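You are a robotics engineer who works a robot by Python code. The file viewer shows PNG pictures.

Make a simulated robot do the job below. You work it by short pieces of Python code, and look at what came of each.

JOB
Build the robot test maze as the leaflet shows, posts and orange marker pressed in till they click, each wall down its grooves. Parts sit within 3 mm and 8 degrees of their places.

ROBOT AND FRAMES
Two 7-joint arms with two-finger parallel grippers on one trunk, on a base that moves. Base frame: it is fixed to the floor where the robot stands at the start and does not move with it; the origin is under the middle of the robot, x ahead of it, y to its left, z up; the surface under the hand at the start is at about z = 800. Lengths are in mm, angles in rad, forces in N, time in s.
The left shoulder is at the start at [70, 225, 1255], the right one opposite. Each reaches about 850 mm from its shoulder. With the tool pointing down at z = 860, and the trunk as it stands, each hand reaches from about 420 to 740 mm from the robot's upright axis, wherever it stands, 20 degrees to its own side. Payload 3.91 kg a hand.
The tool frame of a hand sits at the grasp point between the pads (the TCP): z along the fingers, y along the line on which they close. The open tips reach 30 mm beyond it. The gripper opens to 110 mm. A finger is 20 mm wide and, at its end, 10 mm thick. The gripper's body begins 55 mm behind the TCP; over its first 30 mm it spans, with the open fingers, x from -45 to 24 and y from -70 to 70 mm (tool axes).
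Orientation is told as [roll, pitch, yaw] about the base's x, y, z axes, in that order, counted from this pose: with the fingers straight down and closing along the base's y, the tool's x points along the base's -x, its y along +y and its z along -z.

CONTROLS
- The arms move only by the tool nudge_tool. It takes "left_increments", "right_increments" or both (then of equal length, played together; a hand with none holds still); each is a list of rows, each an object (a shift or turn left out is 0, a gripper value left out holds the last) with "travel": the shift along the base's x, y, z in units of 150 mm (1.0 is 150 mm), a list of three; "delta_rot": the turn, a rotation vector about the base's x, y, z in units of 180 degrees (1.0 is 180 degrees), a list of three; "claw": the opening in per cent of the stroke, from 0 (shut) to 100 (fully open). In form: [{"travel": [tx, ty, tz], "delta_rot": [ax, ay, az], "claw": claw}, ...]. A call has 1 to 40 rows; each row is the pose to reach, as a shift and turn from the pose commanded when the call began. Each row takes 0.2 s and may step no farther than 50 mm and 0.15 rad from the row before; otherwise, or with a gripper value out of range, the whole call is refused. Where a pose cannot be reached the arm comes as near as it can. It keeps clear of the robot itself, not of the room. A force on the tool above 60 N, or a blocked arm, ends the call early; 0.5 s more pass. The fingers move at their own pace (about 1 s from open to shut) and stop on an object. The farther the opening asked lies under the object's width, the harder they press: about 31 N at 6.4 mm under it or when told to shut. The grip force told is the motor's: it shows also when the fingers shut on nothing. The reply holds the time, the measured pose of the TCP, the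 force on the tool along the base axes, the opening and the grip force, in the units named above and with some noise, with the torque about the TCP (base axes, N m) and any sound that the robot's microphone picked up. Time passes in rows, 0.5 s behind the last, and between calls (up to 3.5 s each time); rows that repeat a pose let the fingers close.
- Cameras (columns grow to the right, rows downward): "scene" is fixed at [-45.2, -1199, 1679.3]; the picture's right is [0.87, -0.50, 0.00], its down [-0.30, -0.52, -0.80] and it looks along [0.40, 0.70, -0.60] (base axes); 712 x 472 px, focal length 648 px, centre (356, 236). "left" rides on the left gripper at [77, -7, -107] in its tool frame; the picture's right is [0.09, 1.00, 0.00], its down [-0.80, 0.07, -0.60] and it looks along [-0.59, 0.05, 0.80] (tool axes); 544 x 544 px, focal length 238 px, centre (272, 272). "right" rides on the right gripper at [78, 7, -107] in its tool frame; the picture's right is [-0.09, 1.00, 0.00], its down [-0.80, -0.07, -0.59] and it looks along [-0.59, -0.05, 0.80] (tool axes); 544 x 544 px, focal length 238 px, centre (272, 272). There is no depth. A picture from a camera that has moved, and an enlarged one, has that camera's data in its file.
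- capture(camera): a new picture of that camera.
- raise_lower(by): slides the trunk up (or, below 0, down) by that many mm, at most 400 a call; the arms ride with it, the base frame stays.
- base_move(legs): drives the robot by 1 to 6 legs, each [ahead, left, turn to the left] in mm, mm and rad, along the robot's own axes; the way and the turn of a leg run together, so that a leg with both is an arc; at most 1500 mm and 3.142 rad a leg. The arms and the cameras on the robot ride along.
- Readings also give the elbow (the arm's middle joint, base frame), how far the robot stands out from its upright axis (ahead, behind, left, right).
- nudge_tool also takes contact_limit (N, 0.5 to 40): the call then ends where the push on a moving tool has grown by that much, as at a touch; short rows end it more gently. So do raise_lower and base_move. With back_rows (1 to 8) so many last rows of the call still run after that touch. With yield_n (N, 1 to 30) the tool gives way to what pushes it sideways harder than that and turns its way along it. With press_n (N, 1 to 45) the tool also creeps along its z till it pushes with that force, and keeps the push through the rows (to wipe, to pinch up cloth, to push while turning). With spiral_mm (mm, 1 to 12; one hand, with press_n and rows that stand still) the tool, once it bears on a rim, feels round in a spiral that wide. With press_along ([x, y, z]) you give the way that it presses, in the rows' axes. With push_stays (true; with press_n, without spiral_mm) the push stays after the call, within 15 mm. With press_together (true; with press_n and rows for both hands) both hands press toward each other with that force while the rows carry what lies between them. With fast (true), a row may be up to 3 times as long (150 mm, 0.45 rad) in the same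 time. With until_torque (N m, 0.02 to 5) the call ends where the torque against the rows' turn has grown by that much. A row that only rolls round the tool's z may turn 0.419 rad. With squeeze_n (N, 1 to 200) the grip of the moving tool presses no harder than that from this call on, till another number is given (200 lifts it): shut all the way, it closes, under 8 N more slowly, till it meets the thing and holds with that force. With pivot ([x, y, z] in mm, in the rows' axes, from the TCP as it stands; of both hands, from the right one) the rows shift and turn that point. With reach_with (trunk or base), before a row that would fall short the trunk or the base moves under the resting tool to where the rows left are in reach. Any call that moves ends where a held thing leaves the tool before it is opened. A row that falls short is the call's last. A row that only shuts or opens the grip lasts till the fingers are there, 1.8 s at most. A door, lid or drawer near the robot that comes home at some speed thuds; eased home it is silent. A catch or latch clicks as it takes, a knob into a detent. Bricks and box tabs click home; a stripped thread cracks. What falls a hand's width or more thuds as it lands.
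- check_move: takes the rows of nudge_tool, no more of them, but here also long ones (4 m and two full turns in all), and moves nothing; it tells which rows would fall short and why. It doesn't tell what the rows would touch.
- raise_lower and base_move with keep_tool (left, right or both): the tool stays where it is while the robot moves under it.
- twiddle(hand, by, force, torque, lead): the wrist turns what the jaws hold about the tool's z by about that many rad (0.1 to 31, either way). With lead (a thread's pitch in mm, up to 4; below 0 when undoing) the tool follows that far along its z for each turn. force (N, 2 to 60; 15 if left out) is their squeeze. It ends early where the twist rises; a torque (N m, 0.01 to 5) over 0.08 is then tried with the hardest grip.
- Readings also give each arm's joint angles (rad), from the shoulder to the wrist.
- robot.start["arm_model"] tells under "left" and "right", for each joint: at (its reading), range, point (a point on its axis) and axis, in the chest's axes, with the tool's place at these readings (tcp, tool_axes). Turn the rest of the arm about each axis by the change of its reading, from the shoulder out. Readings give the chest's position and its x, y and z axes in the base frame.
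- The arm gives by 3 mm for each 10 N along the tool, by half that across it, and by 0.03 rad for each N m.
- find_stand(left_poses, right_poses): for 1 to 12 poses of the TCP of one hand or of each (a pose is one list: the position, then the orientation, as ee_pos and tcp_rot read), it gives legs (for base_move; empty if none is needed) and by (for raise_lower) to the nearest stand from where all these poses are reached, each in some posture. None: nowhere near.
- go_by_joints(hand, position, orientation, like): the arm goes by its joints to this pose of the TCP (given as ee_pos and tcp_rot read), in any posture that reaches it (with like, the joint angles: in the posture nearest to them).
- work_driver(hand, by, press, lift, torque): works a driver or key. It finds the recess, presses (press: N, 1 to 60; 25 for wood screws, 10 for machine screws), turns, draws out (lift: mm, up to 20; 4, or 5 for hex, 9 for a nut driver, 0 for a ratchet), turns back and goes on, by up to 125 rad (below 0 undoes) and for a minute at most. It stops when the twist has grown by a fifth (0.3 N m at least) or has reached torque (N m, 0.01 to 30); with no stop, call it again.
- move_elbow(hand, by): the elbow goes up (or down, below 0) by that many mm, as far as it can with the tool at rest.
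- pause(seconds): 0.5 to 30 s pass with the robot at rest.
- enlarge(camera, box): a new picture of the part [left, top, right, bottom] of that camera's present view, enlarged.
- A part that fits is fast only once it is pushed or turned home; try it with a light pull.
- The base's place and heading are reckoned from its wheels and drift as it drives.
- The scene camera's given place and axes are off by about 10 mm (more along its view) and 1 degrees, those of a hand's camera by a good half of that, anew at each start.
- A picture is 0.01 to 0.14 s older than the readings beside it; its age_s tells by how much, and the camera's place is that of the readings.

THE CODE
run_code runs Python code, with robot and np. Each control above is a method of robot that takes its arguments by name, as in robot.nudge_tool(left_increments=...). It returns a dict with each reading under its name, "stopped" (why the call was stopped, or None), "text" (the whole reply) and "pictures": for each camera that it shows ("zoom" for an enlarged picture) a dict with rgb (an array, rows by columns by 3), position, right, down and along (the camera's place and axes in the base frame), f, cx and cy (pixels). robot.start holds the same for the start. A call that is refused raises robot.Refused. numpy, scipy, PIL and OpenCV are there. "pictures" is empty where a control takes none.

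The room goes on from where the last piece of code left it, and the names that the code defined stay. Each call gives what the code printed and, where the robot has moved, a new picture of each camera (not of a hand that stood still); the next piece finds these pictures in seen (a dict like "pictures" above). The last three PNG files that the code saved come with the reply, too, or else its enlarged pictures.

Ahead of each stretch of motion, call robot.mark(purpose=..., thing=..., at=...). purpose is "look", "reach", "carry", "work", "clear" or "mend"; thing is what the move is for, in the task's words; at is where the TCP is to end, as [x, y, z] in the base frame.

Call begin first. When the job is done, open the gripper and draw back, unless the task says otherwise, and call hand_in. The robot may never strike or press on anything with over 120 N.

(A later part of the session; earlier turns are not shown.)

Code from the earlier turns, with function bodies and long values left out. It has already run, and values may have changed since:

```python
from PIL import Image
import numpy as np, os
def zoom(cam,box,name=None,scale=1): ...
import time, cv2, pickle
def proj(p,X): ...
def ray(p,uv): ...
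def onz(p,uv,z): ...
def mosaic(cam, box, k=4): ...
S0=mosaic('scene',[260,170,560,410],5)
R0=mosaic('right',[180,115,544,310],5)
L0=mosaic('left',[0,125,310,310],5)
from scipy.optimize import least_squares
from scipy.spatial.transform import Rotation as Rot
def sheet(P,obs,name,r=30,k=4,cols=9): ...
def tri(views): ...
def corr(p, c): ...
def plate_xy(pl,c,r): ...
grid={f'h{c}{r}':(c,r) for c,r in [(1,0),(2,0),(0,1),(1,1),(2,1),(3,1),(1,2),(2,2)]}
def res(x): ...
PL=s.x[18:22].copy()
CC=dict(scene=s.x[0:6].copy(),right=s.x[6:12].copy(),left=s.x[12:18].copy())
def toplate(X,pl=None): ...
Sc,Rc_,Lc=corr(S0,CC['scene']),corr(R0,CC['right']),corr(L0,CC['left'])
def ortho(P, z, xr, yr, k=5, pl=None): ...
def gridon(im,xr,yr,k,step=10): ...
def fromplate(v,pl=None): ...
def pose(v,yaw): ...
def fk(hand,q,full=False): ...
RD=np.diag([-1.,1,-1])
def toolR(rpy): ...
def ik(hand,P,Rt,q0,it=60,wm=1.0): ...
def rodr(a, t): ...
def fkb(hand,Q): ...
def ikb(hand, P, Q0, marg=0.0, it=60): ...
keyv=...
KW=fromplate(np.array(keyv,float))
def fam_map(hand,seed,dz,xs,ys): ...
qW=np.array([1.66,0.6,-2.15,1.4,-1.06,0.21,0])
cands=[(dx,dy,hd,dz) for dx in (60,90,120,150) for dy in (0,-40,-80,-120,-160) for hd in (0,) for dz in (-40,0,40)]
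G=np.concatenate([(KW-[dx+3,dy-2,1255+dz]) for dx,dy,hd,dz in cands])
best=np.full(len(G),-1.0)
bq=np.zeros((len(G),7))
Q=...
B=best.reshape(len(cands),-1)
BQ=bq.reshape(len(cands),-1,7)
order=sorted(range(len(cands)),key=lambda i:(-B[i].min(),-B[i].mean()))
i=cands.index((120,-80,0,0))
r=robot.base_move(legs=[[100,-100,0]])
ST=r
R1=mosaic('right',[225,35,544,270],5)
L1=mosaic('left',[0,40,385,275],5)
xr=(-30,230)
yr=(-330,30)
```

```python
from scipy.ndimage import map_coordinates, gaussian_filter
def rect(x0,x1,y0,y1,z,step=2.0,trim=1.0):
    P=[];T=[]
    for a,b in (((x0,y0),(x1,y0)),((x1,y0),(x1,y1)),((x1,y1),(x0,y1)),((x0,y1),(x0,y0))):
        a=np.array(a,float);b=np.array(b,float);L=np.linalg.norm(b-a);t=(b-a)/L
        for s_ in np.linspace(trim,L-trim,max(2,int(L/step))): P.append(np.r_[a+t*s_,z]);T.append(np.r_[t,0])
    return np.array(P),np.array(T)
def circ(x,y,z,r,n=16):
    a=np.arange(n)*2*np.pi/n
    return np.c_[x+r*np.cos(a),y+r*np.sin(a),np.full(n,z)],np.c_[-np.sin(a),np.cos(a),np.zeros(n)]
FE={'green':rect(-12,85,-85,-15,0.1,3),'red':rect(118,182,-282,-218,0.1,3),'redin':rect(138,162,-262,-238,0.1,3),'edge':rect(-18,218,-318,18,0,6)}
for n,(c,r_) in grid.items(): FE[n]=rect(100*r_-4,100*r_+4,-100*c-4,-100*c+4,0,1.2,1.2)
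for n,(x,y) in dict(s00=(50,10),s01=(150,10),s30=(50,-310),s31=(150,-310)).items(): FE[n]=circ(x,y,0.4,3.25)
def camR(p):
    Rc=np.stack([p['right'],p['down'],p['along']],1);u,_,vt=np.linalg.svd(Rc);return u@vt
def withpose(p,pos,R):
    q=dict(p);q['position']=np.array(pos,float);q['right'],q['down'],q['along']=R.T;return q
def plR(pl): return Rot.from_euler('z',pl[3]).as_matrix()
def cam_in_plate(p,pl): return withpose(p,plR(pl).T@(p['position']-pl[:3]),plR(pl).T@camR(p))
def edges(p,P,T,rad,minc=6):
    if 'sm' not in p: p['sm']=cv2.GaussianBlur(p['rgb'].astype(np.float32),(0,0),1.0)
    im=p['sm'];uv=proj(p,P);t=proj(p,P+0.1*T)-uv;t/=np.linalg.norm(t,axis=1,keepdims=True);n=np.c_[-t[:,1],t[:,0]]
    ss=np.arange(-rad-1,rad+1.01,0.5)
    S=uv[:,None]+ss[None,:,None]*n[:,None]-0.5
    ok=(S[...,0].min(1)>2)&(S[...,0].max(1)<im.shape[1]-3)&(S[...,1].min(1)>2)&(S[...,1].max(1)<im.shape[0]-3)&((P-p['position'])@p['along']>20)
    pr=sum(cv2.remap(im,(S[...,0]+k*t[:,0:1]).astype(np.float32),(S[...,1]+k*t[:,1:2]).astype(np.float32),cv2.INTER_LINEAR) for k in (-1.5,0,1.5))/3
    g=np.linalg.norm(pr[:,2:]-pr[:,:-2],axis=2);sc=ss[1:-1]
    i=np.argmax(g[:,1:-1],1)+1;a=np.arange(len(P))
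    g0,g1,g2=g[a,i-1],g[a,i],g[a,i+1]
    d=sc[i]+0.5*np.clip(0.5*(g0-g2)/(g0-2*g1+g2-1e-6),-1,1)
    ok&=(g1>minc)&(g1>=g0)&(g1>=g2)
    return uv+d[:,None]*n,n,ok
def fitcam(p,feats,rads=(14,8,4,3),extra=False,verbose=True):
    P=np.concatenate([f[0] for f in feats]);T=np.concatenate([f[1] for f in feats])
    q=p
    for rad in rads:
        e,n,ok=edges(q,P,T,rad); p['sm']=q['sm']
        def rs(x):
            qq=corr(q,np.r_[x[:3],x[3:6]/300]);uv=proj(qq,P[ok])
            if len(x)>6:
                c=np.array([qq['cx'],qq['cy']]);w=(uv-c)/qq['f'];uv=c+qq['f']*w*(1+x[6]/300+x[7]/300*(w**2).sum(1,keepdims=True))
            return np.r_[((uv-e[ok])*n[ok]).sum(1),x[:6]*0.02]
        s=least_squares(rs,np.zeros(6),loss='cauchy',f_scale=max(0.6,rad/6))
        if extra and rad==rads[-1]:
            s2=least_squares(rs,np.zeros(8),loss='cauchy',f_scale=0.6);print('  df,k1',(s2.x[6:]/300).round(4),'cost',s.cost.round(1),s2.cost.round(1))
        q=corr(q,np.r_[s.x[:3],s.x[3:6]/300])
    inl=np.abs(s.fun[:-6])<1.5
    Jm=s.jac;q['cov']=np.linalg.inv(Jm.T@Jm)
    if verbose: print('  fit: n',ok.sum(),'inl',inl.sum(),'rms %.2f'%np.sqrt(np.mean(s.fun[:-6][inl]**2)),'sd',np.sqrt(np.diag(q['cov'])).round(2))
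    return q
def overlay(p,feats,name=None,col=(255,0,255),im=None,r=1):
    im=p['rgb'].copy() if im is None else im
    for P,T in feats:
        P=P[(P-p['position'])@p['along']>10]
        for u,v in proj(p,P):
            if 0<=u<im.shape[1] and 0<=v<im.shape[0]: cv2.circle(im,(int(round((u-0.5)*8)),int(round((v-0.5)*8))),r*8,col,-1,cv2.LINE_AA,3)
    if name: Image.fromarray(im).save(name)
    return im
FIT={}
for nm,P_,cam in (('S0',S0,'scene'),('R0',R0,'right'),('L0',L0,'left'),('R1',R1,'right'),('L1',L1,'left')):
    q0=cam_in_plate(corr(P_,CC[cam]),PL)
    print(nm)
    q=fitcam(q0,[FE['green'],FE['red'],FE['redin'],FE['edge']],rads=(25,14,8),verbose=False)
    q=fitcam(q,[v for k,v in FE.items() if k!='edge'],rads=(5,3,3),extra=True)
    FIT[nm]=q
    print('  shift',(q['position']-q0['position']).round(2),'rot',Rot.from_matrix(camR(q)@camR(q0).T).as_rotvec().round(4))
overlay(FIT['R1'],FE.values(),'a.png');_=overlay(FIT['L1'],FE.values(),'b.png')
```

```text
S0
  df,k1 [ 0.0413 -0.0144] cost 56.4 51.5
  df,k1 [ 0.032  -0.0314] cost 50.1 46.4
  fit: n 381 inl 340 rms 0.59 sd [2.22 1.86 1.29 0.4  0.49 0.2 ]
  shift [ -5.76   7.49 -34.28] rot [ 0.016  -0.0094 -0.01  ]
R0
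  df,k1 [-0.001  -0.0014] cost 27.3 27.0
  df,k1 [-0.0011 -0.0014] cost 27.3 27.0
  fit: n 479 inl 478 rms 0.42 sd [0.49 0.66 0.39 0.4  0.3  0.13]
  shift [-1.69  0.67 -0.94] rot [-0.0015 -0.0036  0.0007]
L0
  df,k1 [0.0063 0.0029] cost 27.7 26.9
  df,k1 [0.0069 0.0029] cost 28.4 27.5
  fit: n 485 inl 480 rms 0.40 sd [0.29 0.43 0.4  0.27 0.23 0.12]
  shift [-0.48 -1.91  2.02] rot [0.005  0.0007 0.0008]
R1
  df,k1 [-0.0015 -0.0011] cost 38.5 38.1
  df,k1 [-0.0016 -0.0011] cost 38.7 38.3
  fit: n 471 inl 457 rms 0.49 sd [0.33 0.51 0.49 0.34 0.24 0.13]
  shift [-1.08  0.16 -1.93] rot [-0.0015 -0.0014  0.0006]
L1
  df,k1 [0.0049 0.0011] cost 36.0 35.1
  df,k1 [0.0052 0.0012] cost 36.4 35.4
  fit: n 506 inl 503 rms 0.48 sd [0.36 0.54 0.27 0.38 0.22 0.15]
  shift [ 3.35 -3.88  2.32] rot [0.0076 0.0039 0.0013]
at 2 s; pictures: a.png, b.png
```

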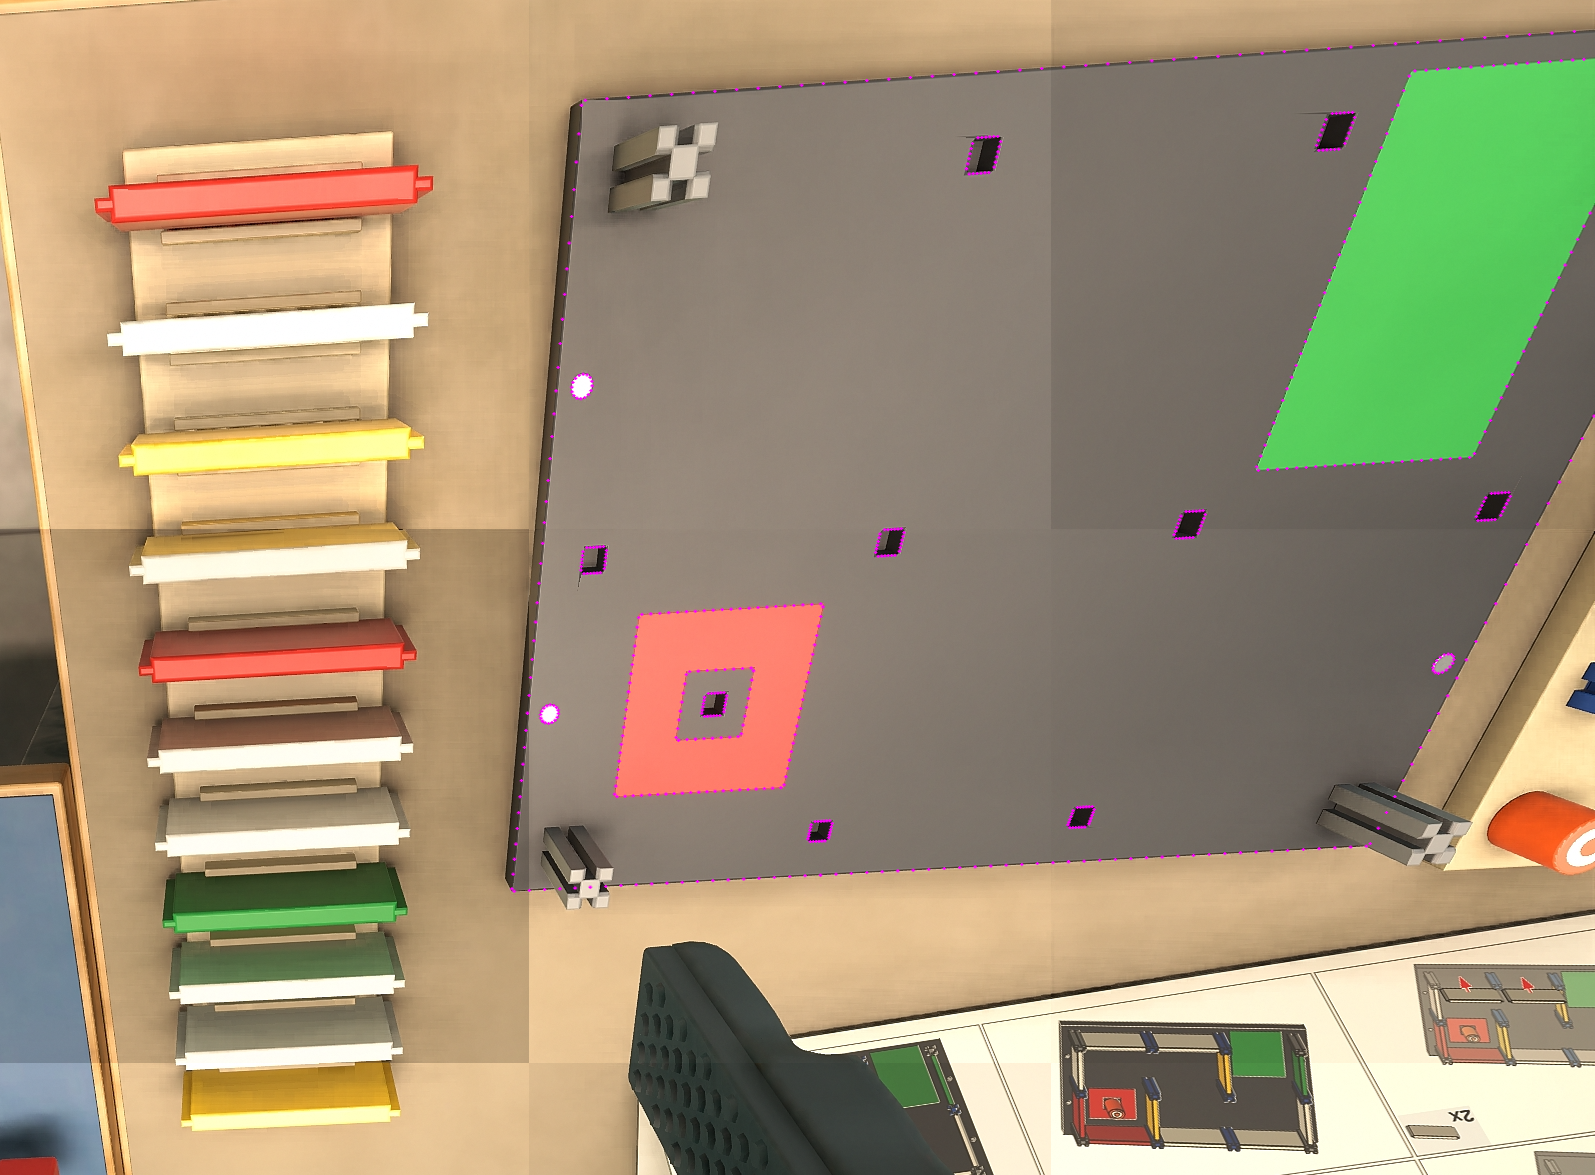

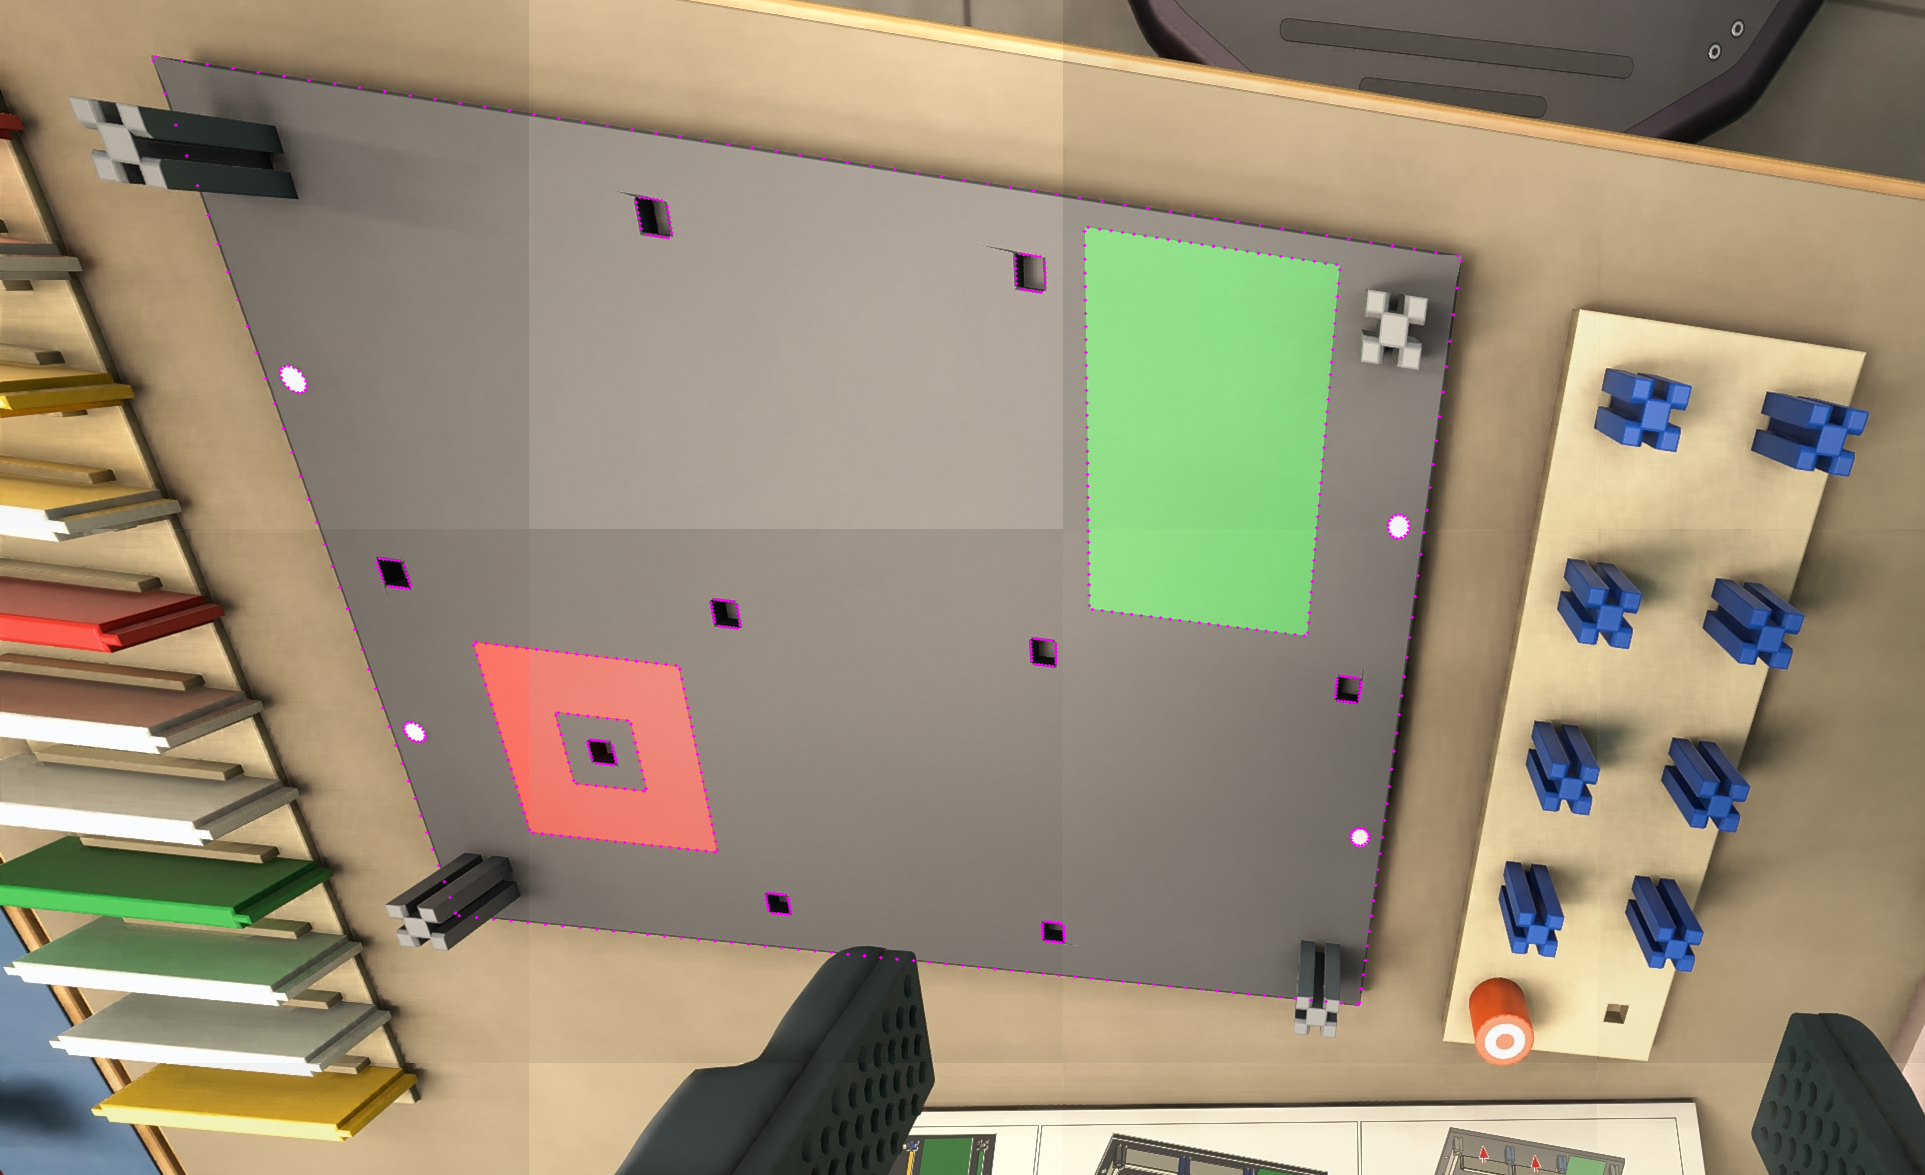

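```python
def state(h,S=None):
    S=ST if S is None else S
    return np.array(S[h+'_ee_pos'],float),Rot.from_euler('xyz',S[h+'_tcp_rot'])
def mkrows(h,wps,v=190.,w=0.62,acc=450.,rad=25.,claw=None,tail=0,p0=None,R0=None,nmin=1):
    """wps: list of (pos, Rot or None). Smooth path with rounded corners; rows relative to present pose."""
    if p0 is None: p0,R0=state(h)
    P=[p0]+[np.array(p,float) for p,_ in wps];Rs=[R0]
    for _,R in wps: Rs.append(Rs[-1] if R is None else R)
    rv=[(R*R0.inv()).as_rotvec() for R in Rs]
    K=np.array([np.r_[p-p0,r*(v/w)] for p,r in zip(P,rv)])
    nrm=lambda d:np.maximum(np.linalg.norm(d[...,:3],axis=-1),np.linalg.norm(d[...,3:],axis=-1))
    pts=[K[0]]
    for i in range(1,len(K)-1):
        a,b=K[i]-K[i-1],K[i+1]-K[i];la,lb=nrm(a),nrm(b)
        ri=rad[i-1] if hasattr(rad,'__len__') else rad
        ra=min(ri,la*(0.5 if i>1 else 1));rb=min(ri,lb*(0.5 if i<len(K)-2 else 1))
        A=K[i]-a/max(la,1e-9)*ra;B=K[i]+b/max(lb,1e-9)*rb
        for t in np.linspace(0,1,13): pts.append((1-t)**2*A+2*t*(1-t)*K[i]+t*t*B)
    pts.append(K[-1]);pts=np.array(pts)
    s=np.r_[0,np.cumsum(nrm(np.diff(pts,axis=0))+1e-9)];L=s[-1]
    vp=min(v,np.sqrt(L*acc));ta=vp/acc;Tt=L/vp+ta
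    n=max(nmin,int(np.ceil(Tt/0.2)));t=np.arange(1,n+1)/n*Tt
    d=np.where(t<ta,0.5*acc*t*t,np.where(t>Tt-ta,L-0.5*acc*(Tt-t)**2,0.5*vp*ta+vp*(t-ta)))
    out=np.stack([np.interp(d,s,pts[:,k]) for k in range(6)],1)
    rows=[{'travel':[float(a) for a in o[:3]/150],'delta_rot':[float(a) for a in o[3:]*(w/v)/np.pi]} for o in out]
    rows+=[dict(rows[-1]) for _ in range(tail)]
    if claw is not None:
        for r_ in rows: r_['claw']=float(claw/110*100)
    return rows
def yawR(y): return Rot.from_euler('z',y)
def show(r,h='right'):
    print('t',r['time_s'],'stopped',r['stopped'],'| pos',r[h+'_ee_pos'],'rot',r[h+'_tcp_rot'],'| F',r[h+'_wrist_force'],'M',r[h+'_wrist_torque'],'| open',r[h+'_opening'],r[h+'_gripper_force'])
    known=('time_s','left_','right_','trunk travel','robot x','stands out','chest')
    ex=[l for l in r['text'].split('\n') if not l.startswith(known)]
    print('   q',r[h+'_joint angles'],'chest z',r['chest position'][2],ex)
Y90=np.pi/2+PL[3]
rl=mkrows('left',[([460,190,1119],None)])
print(len(rl),robot.check_move(left_increments=rl)['text'])
rr=mkrows('right',[([450,-330,1000],yawR(Y90))])
print(len(rr),robot.check_move(right_increments=rr)['text'])
rr=mkrows('right',[([450,-330,1000],yawR(Y90)),(fromplate((10,71,100)),None),(fromplate((160,118,45)),None),(fromplate((210,71,45)),None)],rad=5)
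print(len(rr),robot.check_move(right_increments=rr[:40])['text'])
```

```text
12 left hand would fall short: row 7, 8, 9, 10, 11, 12 (row 7: joint 3, 7 at its end (1 is at the shoulder); short by 25.0 mm and 0.0 rad; another posture of the arm reaches the last pose; with reach_with the robot looks for a place from which the rows are in reach)
15 every row is in reach
28 right hand would fall short: row 16, 17, 18, 19, 20, 21, 22, 23, 24, 25, 26, 27, 28 (row 16: the arm would meet the other arm; short by 15.0 mm and 0.0 rad; another posture of the arm reaches the last pose; with reach_with the robot looks for a place from which the rows are in reach)
at 2 s; pictures: scene
```

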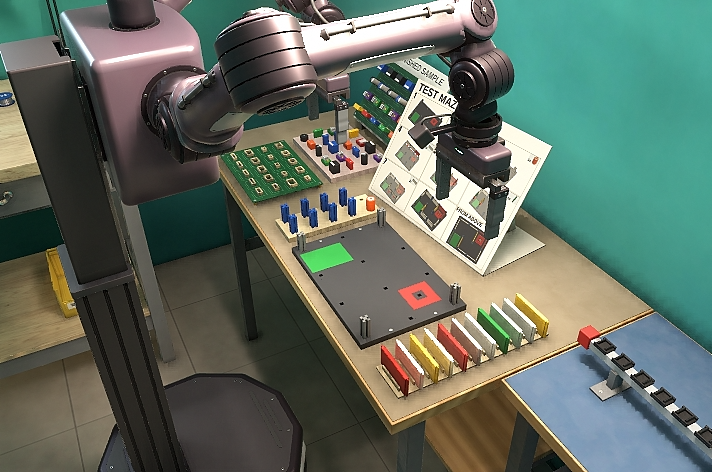

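```python
for tgt in ([490,190,1080],[480,220,1050]):
  for yw in (-1.2,-0.8,0.8):
    rl=mkrows('left',[(tgt,yawR(yw))])
    print(tgt,yw,len(rl),robot.check_move(left_increments=rl)['text'][:200])
# the camera's place in the tool frame, as the readings give it
for S_,P_ in ((robot.start,R0),(ST,R1)):
    p,R=state('right',S_);Rt=R.as_matrix()@RD
    print(Rt.T@(P_['position']-p),(Rt.T@camR(P_)).round(4).T)
```

```text
[490, 190, 1080] -1.2 12 left hand would fall short: row 4, 5, 6, 7, 8, 9, 10, 11, 12 (row 4: joint 3, 7 at its end (1 is at the shoulder); short by 5.0 mm and 0.017 rad; another posture of the arm reaches the last pose; with
[490, 190, 1080] -0.8 12 left hand would fall short: row 5, 6, 7, 8, 9, 10, 11, 12 (row 5: joint 3, 7 at its end (1 is at the shoulder); short by 22.0 mm and 0.052 rad; another posture of the arm reaches the last pose; with r
[490, 190, 1080] 0.8 12 every row is in reach
[480, 220, 1050] -1.2 13 left hand would fall short: row 5, 6, 7, 8, 9, 10, 11, 12, 13 (row 5: joint 3, 7 at its end (1 is at the shoulder); short by 33.0 mm and 0.105 rad; another posture of the arm reaches the last pose; wi
[480, 220, 1050] -0.8 13 left hand would fall short: row 5, 6, 7, 8, 9, 10, 11, 12, 13 (row 5: joint 3, 7 at its end (1 is at the shoulder); short by 16.0 mm and 0.035 rad; another posture of the arm reaches the last pose; wi
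[480, 220, 1050] 0.8 13 left hand would fall short: row 12, 13 (row 12: joint 3, 7 at its end (1 is at the shoulder); short by 12.0 mm and 0.017 rad; another posture of the arm reaches the last pose; with reach_with the robo
[  78.80596063    6.21183035 -105.90903518] [[-0.0874  0.9962  0.0013]
 [-0.8017 -0.0696 -0.5936]
 [-0.5912 -0.0529  0.8048]]
[  77.60736123    6.81463155 -107.30903168] [[-8.790e-02  9.961e-01 -4.000e-04]
 [-8.020e-01 -7.100e-02 -5.931e-01]
 [-5.908e-01 -5.180e-02  8.052e-01]]
at 2 s; pictures: scene
```

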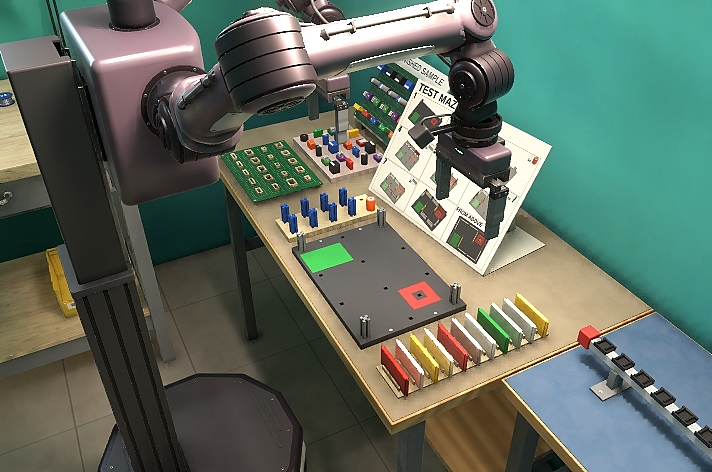

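```python
rl=mkrows('left',[([490,200,1100],yawR(0.9))])
c=robot.check_move(left_increments=rl)['text'];print(c)
if 'every row' in c:
    robot.mark(purpose='clear',thing='left hand away from the post tray',at=[490,200,1100])
    ST=robot.nudge_tool(left_increments=rl);show(ST,'left');show(ST)
    rr=mkrows('right',[([450,-330,1000],yawR(Y90)),(fromplate((10,71,100)),None),(fromplate((160,118,45)),None),(fromplate((210,71,45)),None),(fromplate((0,-200,115)),None),(fromplate((300,-410,45)),None)],rad=5)
    print(len(rr),robot.check_move(right_increments=rr[:40])['text'])
```

```text
every row is in reach
t 5.5 stopped None | pos [489.3, 202.1, 1101.7] rot [-0.001, 0.001, 0.9] | F [0.3, 0.1, 0.3] M [-0.03, -0.03, 0.0] | open 110.1 0.0
   q [2.616, 1.087, -2.393, 2.145, -1.471, 0.433, -2.925] chest z 1254.7 ["left joints allow a turn about the tool's z of: [0.0, -5.934]"]
t 5.5 stopped None | pos [487.3, -578.4, 1160.2] rot [0.002, 0.001, 0.0] | F [-0.1, 0.3, -0.7] M [0.01, -0.02, 0.0] | open 109.9 0.1
   q [-0.009, 2.18, 0.04, 1.761, -1.466, 0.602, 1.81] chest z 1254.7 ["left joints allow a turn about the tool's z of: [0.0, -5.934]"]
47 right hand would fall short: row 17, 18, 19, 20, 21, 22, 23, 24, 25, 26, 27, 28, 29, 30, 31, 32 (row 17: joint 1, 2 at its end (1 is at the shoulder); short by 12.0 mm and 0.0 rad; another posture of the arm reaches the last pose; with reach_with the robot looks for a place from which the rows are in reach)
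at 6 s; pictures: scene, left
```

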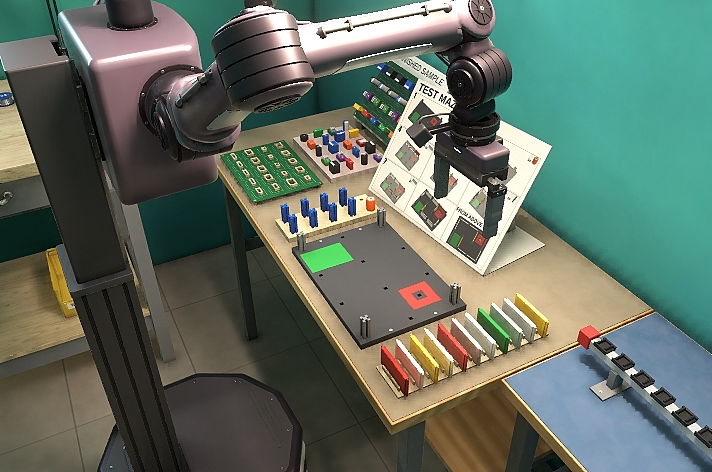

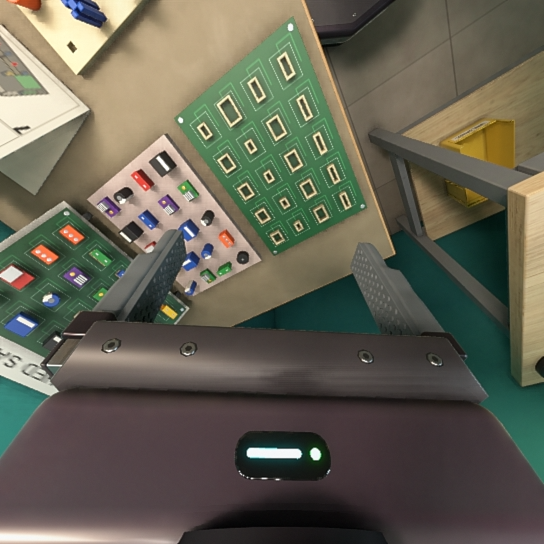

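```python
ch=np.array(ST['chest position']);CA=np.array(ST['chest axes']).T
tgt=np.array([470,-270,1000.])
qT,e,m=ik('right',CA.T@(tgt-ch),CA.T@toolR([0,0,Y90]),np.array([1.85,0.6,-2.17,2.1,-1.15,0.1,1.2]),it=60,wm=0.3)
print(qT.round(2),e,m)
q0=np.array(ST['right_joint angles'])
for t in np.linspace(0,1,11):
    T,A,pts,_=fk('right',q0+(qT-q0)*t,True)
    print(round(t,1),(ch+T).round(0),'z axis',A[:,2].round(2),'elbow',(ch+pts[3]).round(0))
```

```text
[ 2.04  0.8  -2.07  2.22 -1.25  0.17  1.41] 3.737404260599661e-13 0.21147775398896718
0.0 [ 484. -576. 1165.] z axis [ 0. -0. -1.] elbow [ 189. -569. 1428.]
0.1 [ 462. -584. 1127.] z axis [ 0.03  0.1  -0.99] elbow [ 161. -592. 1391.]
0.2 [ 455. -566. 1084.] z axis [ 0.05  0.22 -0.97] elbow [ 149. -609. 1347.]
0.3 [ 460. -525. 1047.] z axis [ 0.05  0.33 -0.94] elbow [ 155. -620. 1304.]
0.4 [ 472. -470. 1021.] z axis [ 0.03  0.41 -0.91] elbow [ 176. -624. 1268.]
0.5 [ 483. -407. 1007.] z axis [-0.    0.46 -0.89] elbow [ 209. -621. 1244.]
0.6 [ 488. -347. 1003.] z axis [-0.05  0.46 -0.89] elbow [ 249. -612. 1234.]
0.7 [ 485. -297. 1003.] z axis [-0.08  0.41 -0.91] elbow [ 291. -598. 1242.]
0.8 [ 478. -265. 1003.] z axis [-0.09  0.31 -0.94] elbow [ 328. -578. 1265.]
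0.9 [ 471. -256. 1001.] z axis [-0.06  0.17 -0.98] elbow [ 356. -554. 1302.]
1.0 [ 471. -270. 1001.] z axis [ 0. -0. -1.] elbow [ 370. -526. 1349.]
at 6 s; pictures: none, as the robot has not moved
```

```python
robot.mark(purpose='reach',thing='first blue post',at=[470,-270,1000])
ST=robot.go_by_joints(hand='right',position=[470,-270,1000],orientation=[0,0,float(Y90)],like=[float(a) for a in qT]);show(ST)
p=robot.capture(camera='right')['pictures']['right'];print(p['position'])
```

```text
t 10.7 stopped None | pos [469.9, -269.3, 1000.0] rot [0.006, 0.001, 1.532] | F [1.1, 0.2, -0.3] M [-0.05, -0.01, 0.05] | open 109.9 0.0
   q [2.044, 0.803, -2.066, 2.241, -1.257, 0.166, 1.424] chest z 1255.2 []
[ 460.5 -347.1 1107.5]
at 11 s; pictures: scene, right
```

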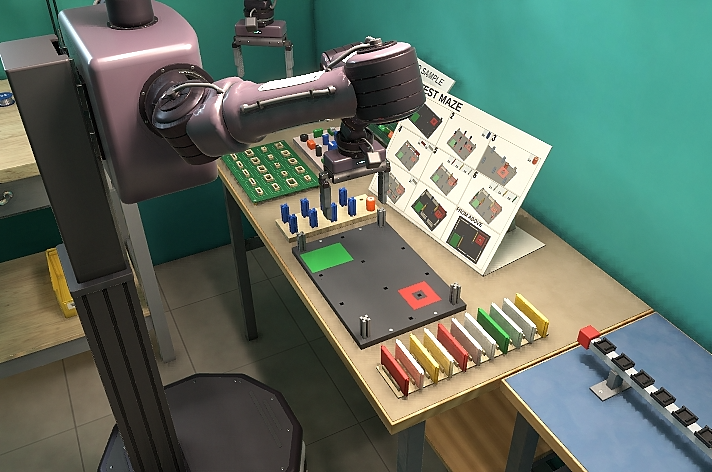

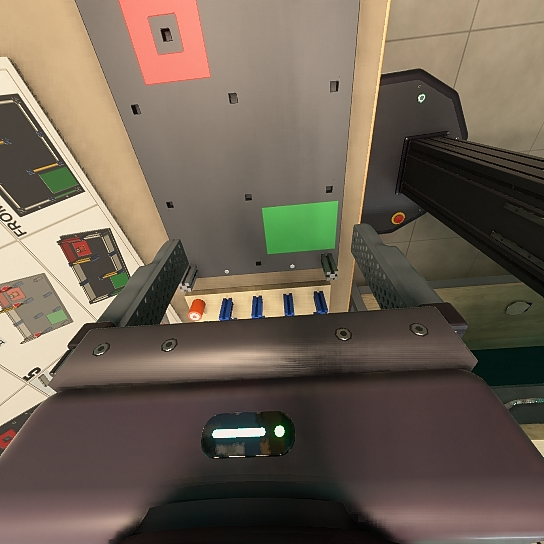

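```python
R2=mosaic('right',[80,0,400,330],4);ST2=ST
q0=cam_in_plate(corr(R2,CC['right']),PL)
q=fitcam(q0,[FE['green'],FE['red'],FE['redin'],FE['edge']],rads=(30,14,8),verbose=False)
q=fitcam(q,[v for k,v in FE.items() if k!='edge'],rads=(5,3,3),extra=True);FIT['R2']=q
print('  shift',(q['position']-q0['position']).round(2),'rot',Rot.from_matrix(camR(q)@camR(q0).T).as_rotvec().round(4))
p,R=state('right');Rt=R.as_matrix()@RD
print(Rt.T@(R2['position']-p),(Rt.T@camR(R2)).round(4).T)
overlay(q,FE.values(),'a.png')
FL=zoom('right',[120,225,210,315],'b.png',2);FR=zoom('right',[335,212,425,302],'c.png',2)
```

```text
df,k1 [-0.0087 -0.0001] cost 63.4 54.2
  df,k1 [-0.0089 -0.0003] cost 60.6 51.6
  fit: n 417 inl 343 rms 0.50 sd [0.5  0.38 0.16 0.36 0.42 0.25]
  shift [ 1.   -3.24 -2.52] rot [0.0019 0.0016 0.0033]
[  78.21351174    7.01974198 -107.38165488] [[-0.0906  0.9959  0.0035]
 [-0.7999 -0.0706 -0.596 ]
 [-0.5933 -0.0568  0.803 ]]
at 11 s; pictures: a.png, b.png, c.png
```

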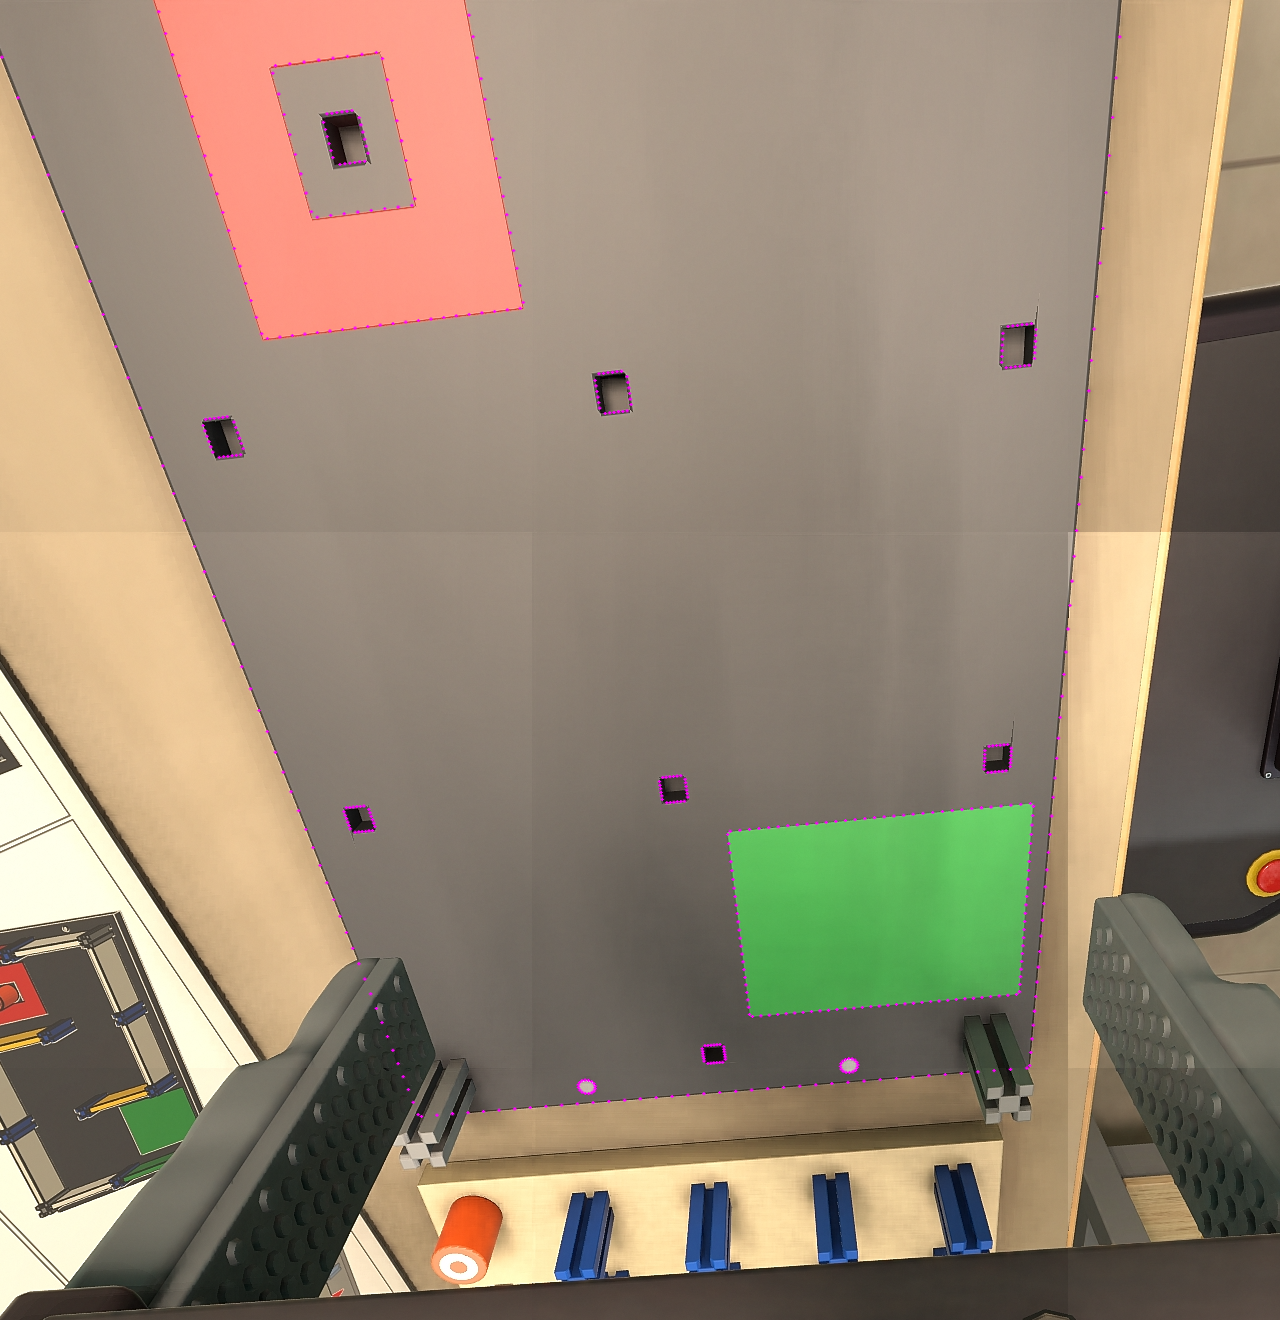

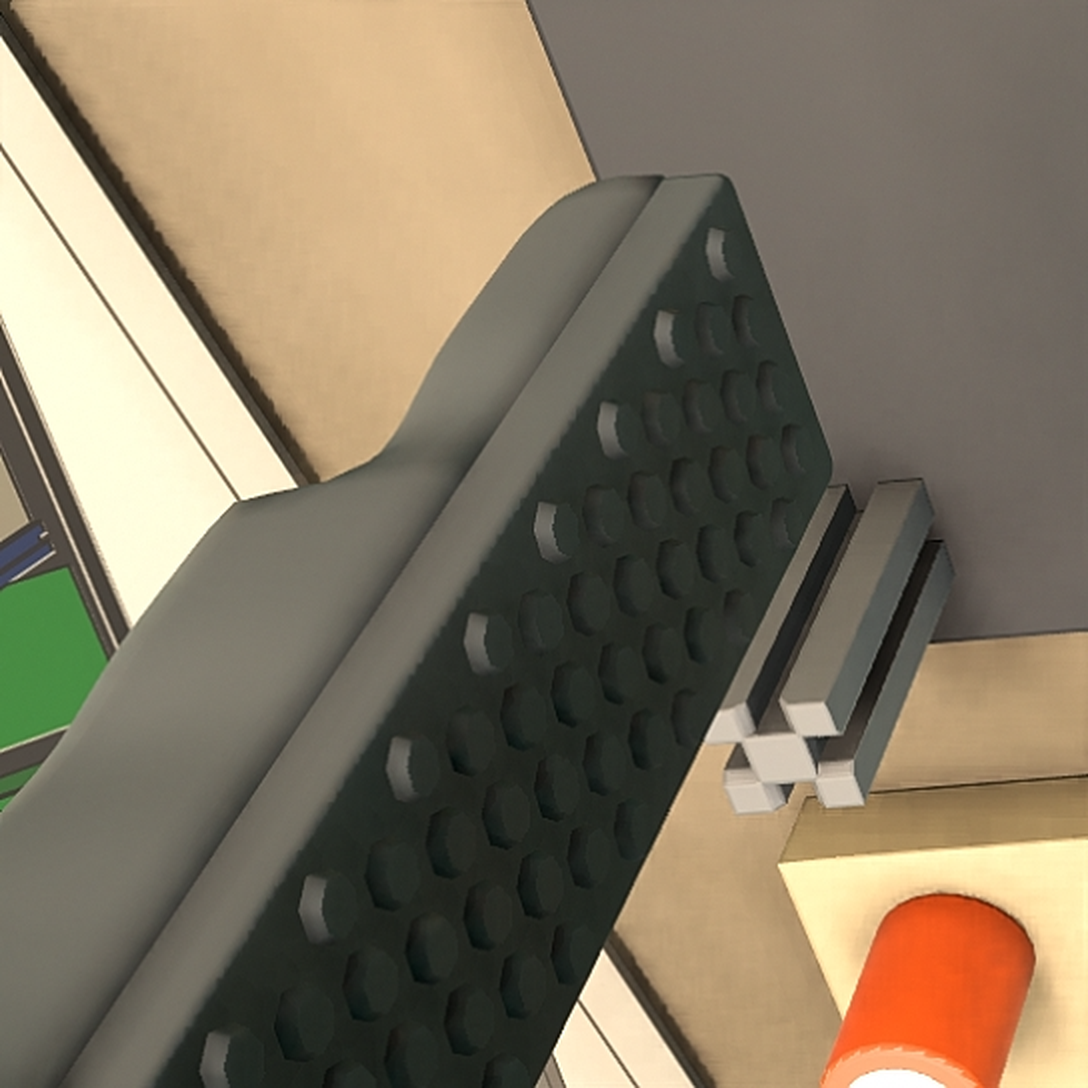

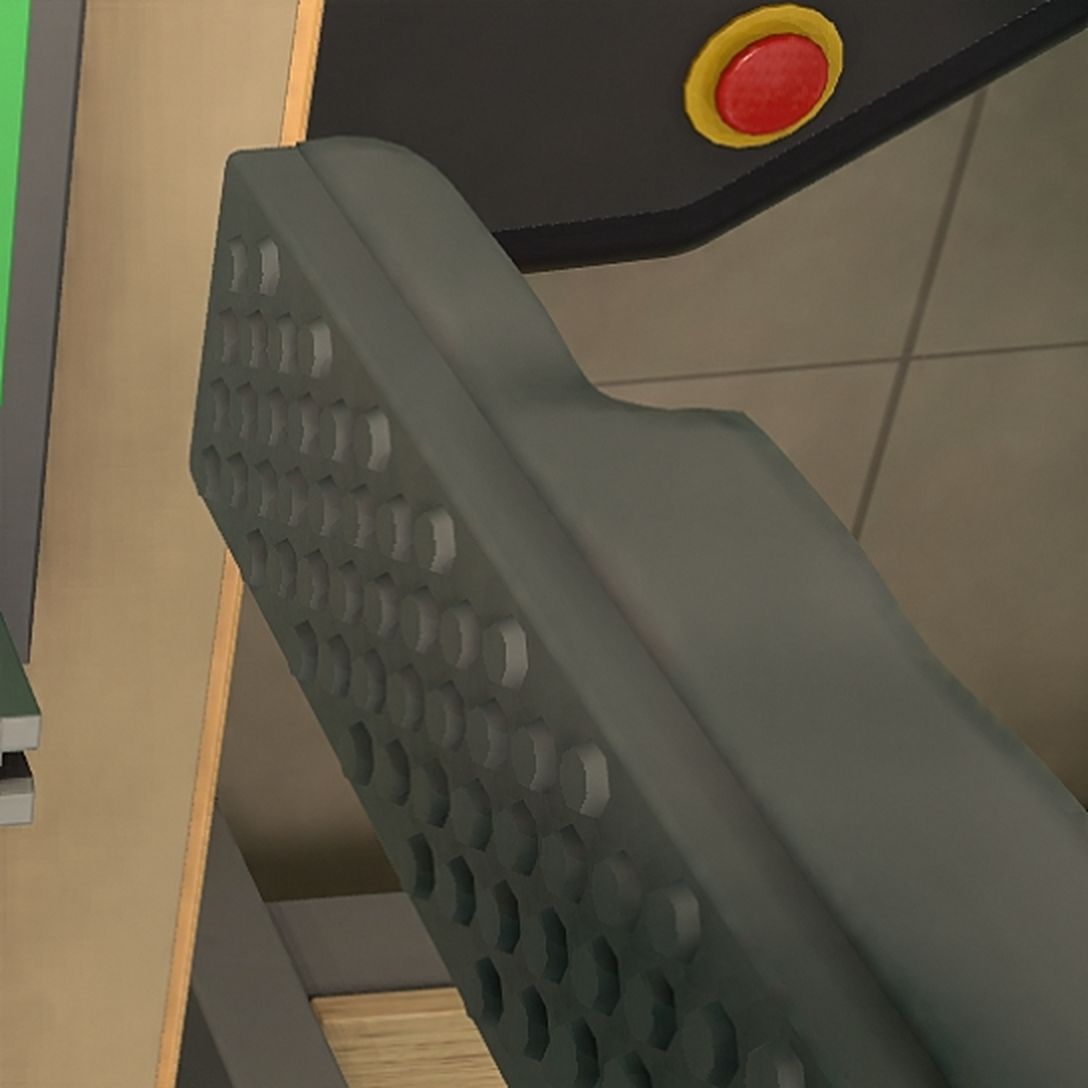

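```python
MAIN=['green','red','redin','s00','s01','s30','s31']
def resid(q,keys,rad=4):
    for k in keys:
        P,T=FE[k];e,n,ok=edges(q,P,T,rad)
        if ok.sum()<3: continue
        d=((e-proj(q,P))*n).sum(1)
        # mm per px across the edge
        N=np.cross(T,[0,0,1.]);sc=((proj(q,P+0.1*N)-proj(q,P))*n).sum(1)/0.1
        mm=d/sc
        if k[0]=='s': print(k,ok.sum(),np.round(np.linalg.lstsq(np.c_[N[ok,:2],np.ones(ok.sum())],mm[ok],rcond=None)[0],2));continue
        print(k,[(int((ok&(np.abs(T-t).sum(1)<0.1)).sum()),round(float(np.median(mm[ok&(np.abs(T-t).sum(1)<0.1)])),2)) if (ok&(np.abs(T-t).sum(1)<0.1)).any() else None for t in ([1,0,0],[0,1,0],[-1,0,0],[0,-1,0])])
q=fitcam(FIT['R2'],[FE[k] for k in MAIN],rads=(12,12,8,5,3),extra=True)
print('  shift',(q['position']-q0['position']).round(2),'rot',Rot.from_matrix(camR(q)@camR(q0).T).as_rotvec().round(4))
resid(q,FE.keys(),5)
overlay(q,FE.values(),'a.png');FIT['R2']=q
zoom('right',[215,80,251,116],'b.png',1)
```

```text
df,k1 [-0.011 -0.003] cost 20.6 18.2
  fit: n 228 inl 202 rms 0.30 sd [0.62 0.4  0.17 0.38 0.51 0.31]
  shift [ 1.32 -3.63 -2.67] rot [0.003  0.0025 0.0037]
green [(32, -0.06), (23, -0.03), (32, -0.02), (23, -0.09)]
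red [None, (18, -0.04), (21, -0.08), (16, -0.61)]
redin [(8, -0.0), (8, 0.53), (8, 0.52), (8, 0.02)]
edge [None, (39, 0.07), (36, 0.19), (45, -0.07)]
h10 [(6, 0.38), (6, 0.43), (6, -0.18), (6, -0.28)]
h20 [(6, 0.4), (6, 0.7), (6, 0.29), (6, -0.43)]
h01 [(6, -0.28), (6, -0.26), (6, -0.19), (6, -0.07)]
h11 [(6, 0.25), (6, -0.09), (6, -0.05), (6, 0.16)]
h21 [(6, 0.24), (6, 0.48), (6, 0.44), (6, 0.12)]
h12 [(6, -0.35), (6, -0.26), (6, 0.03), (6, 0.2)]
h22 [(6, -0.56), (6, -0.17), (6, 0.29), (6, 0.25)]
hm [(6, 0.1), (6, 0.44), (6, 0.61), (6, 0.11)]
s00 16 [-0.12  0.06 -0.01]
s01 16 [-0.14  0.04  0.03]
at 11 s; pictures: a.png, b.png
```

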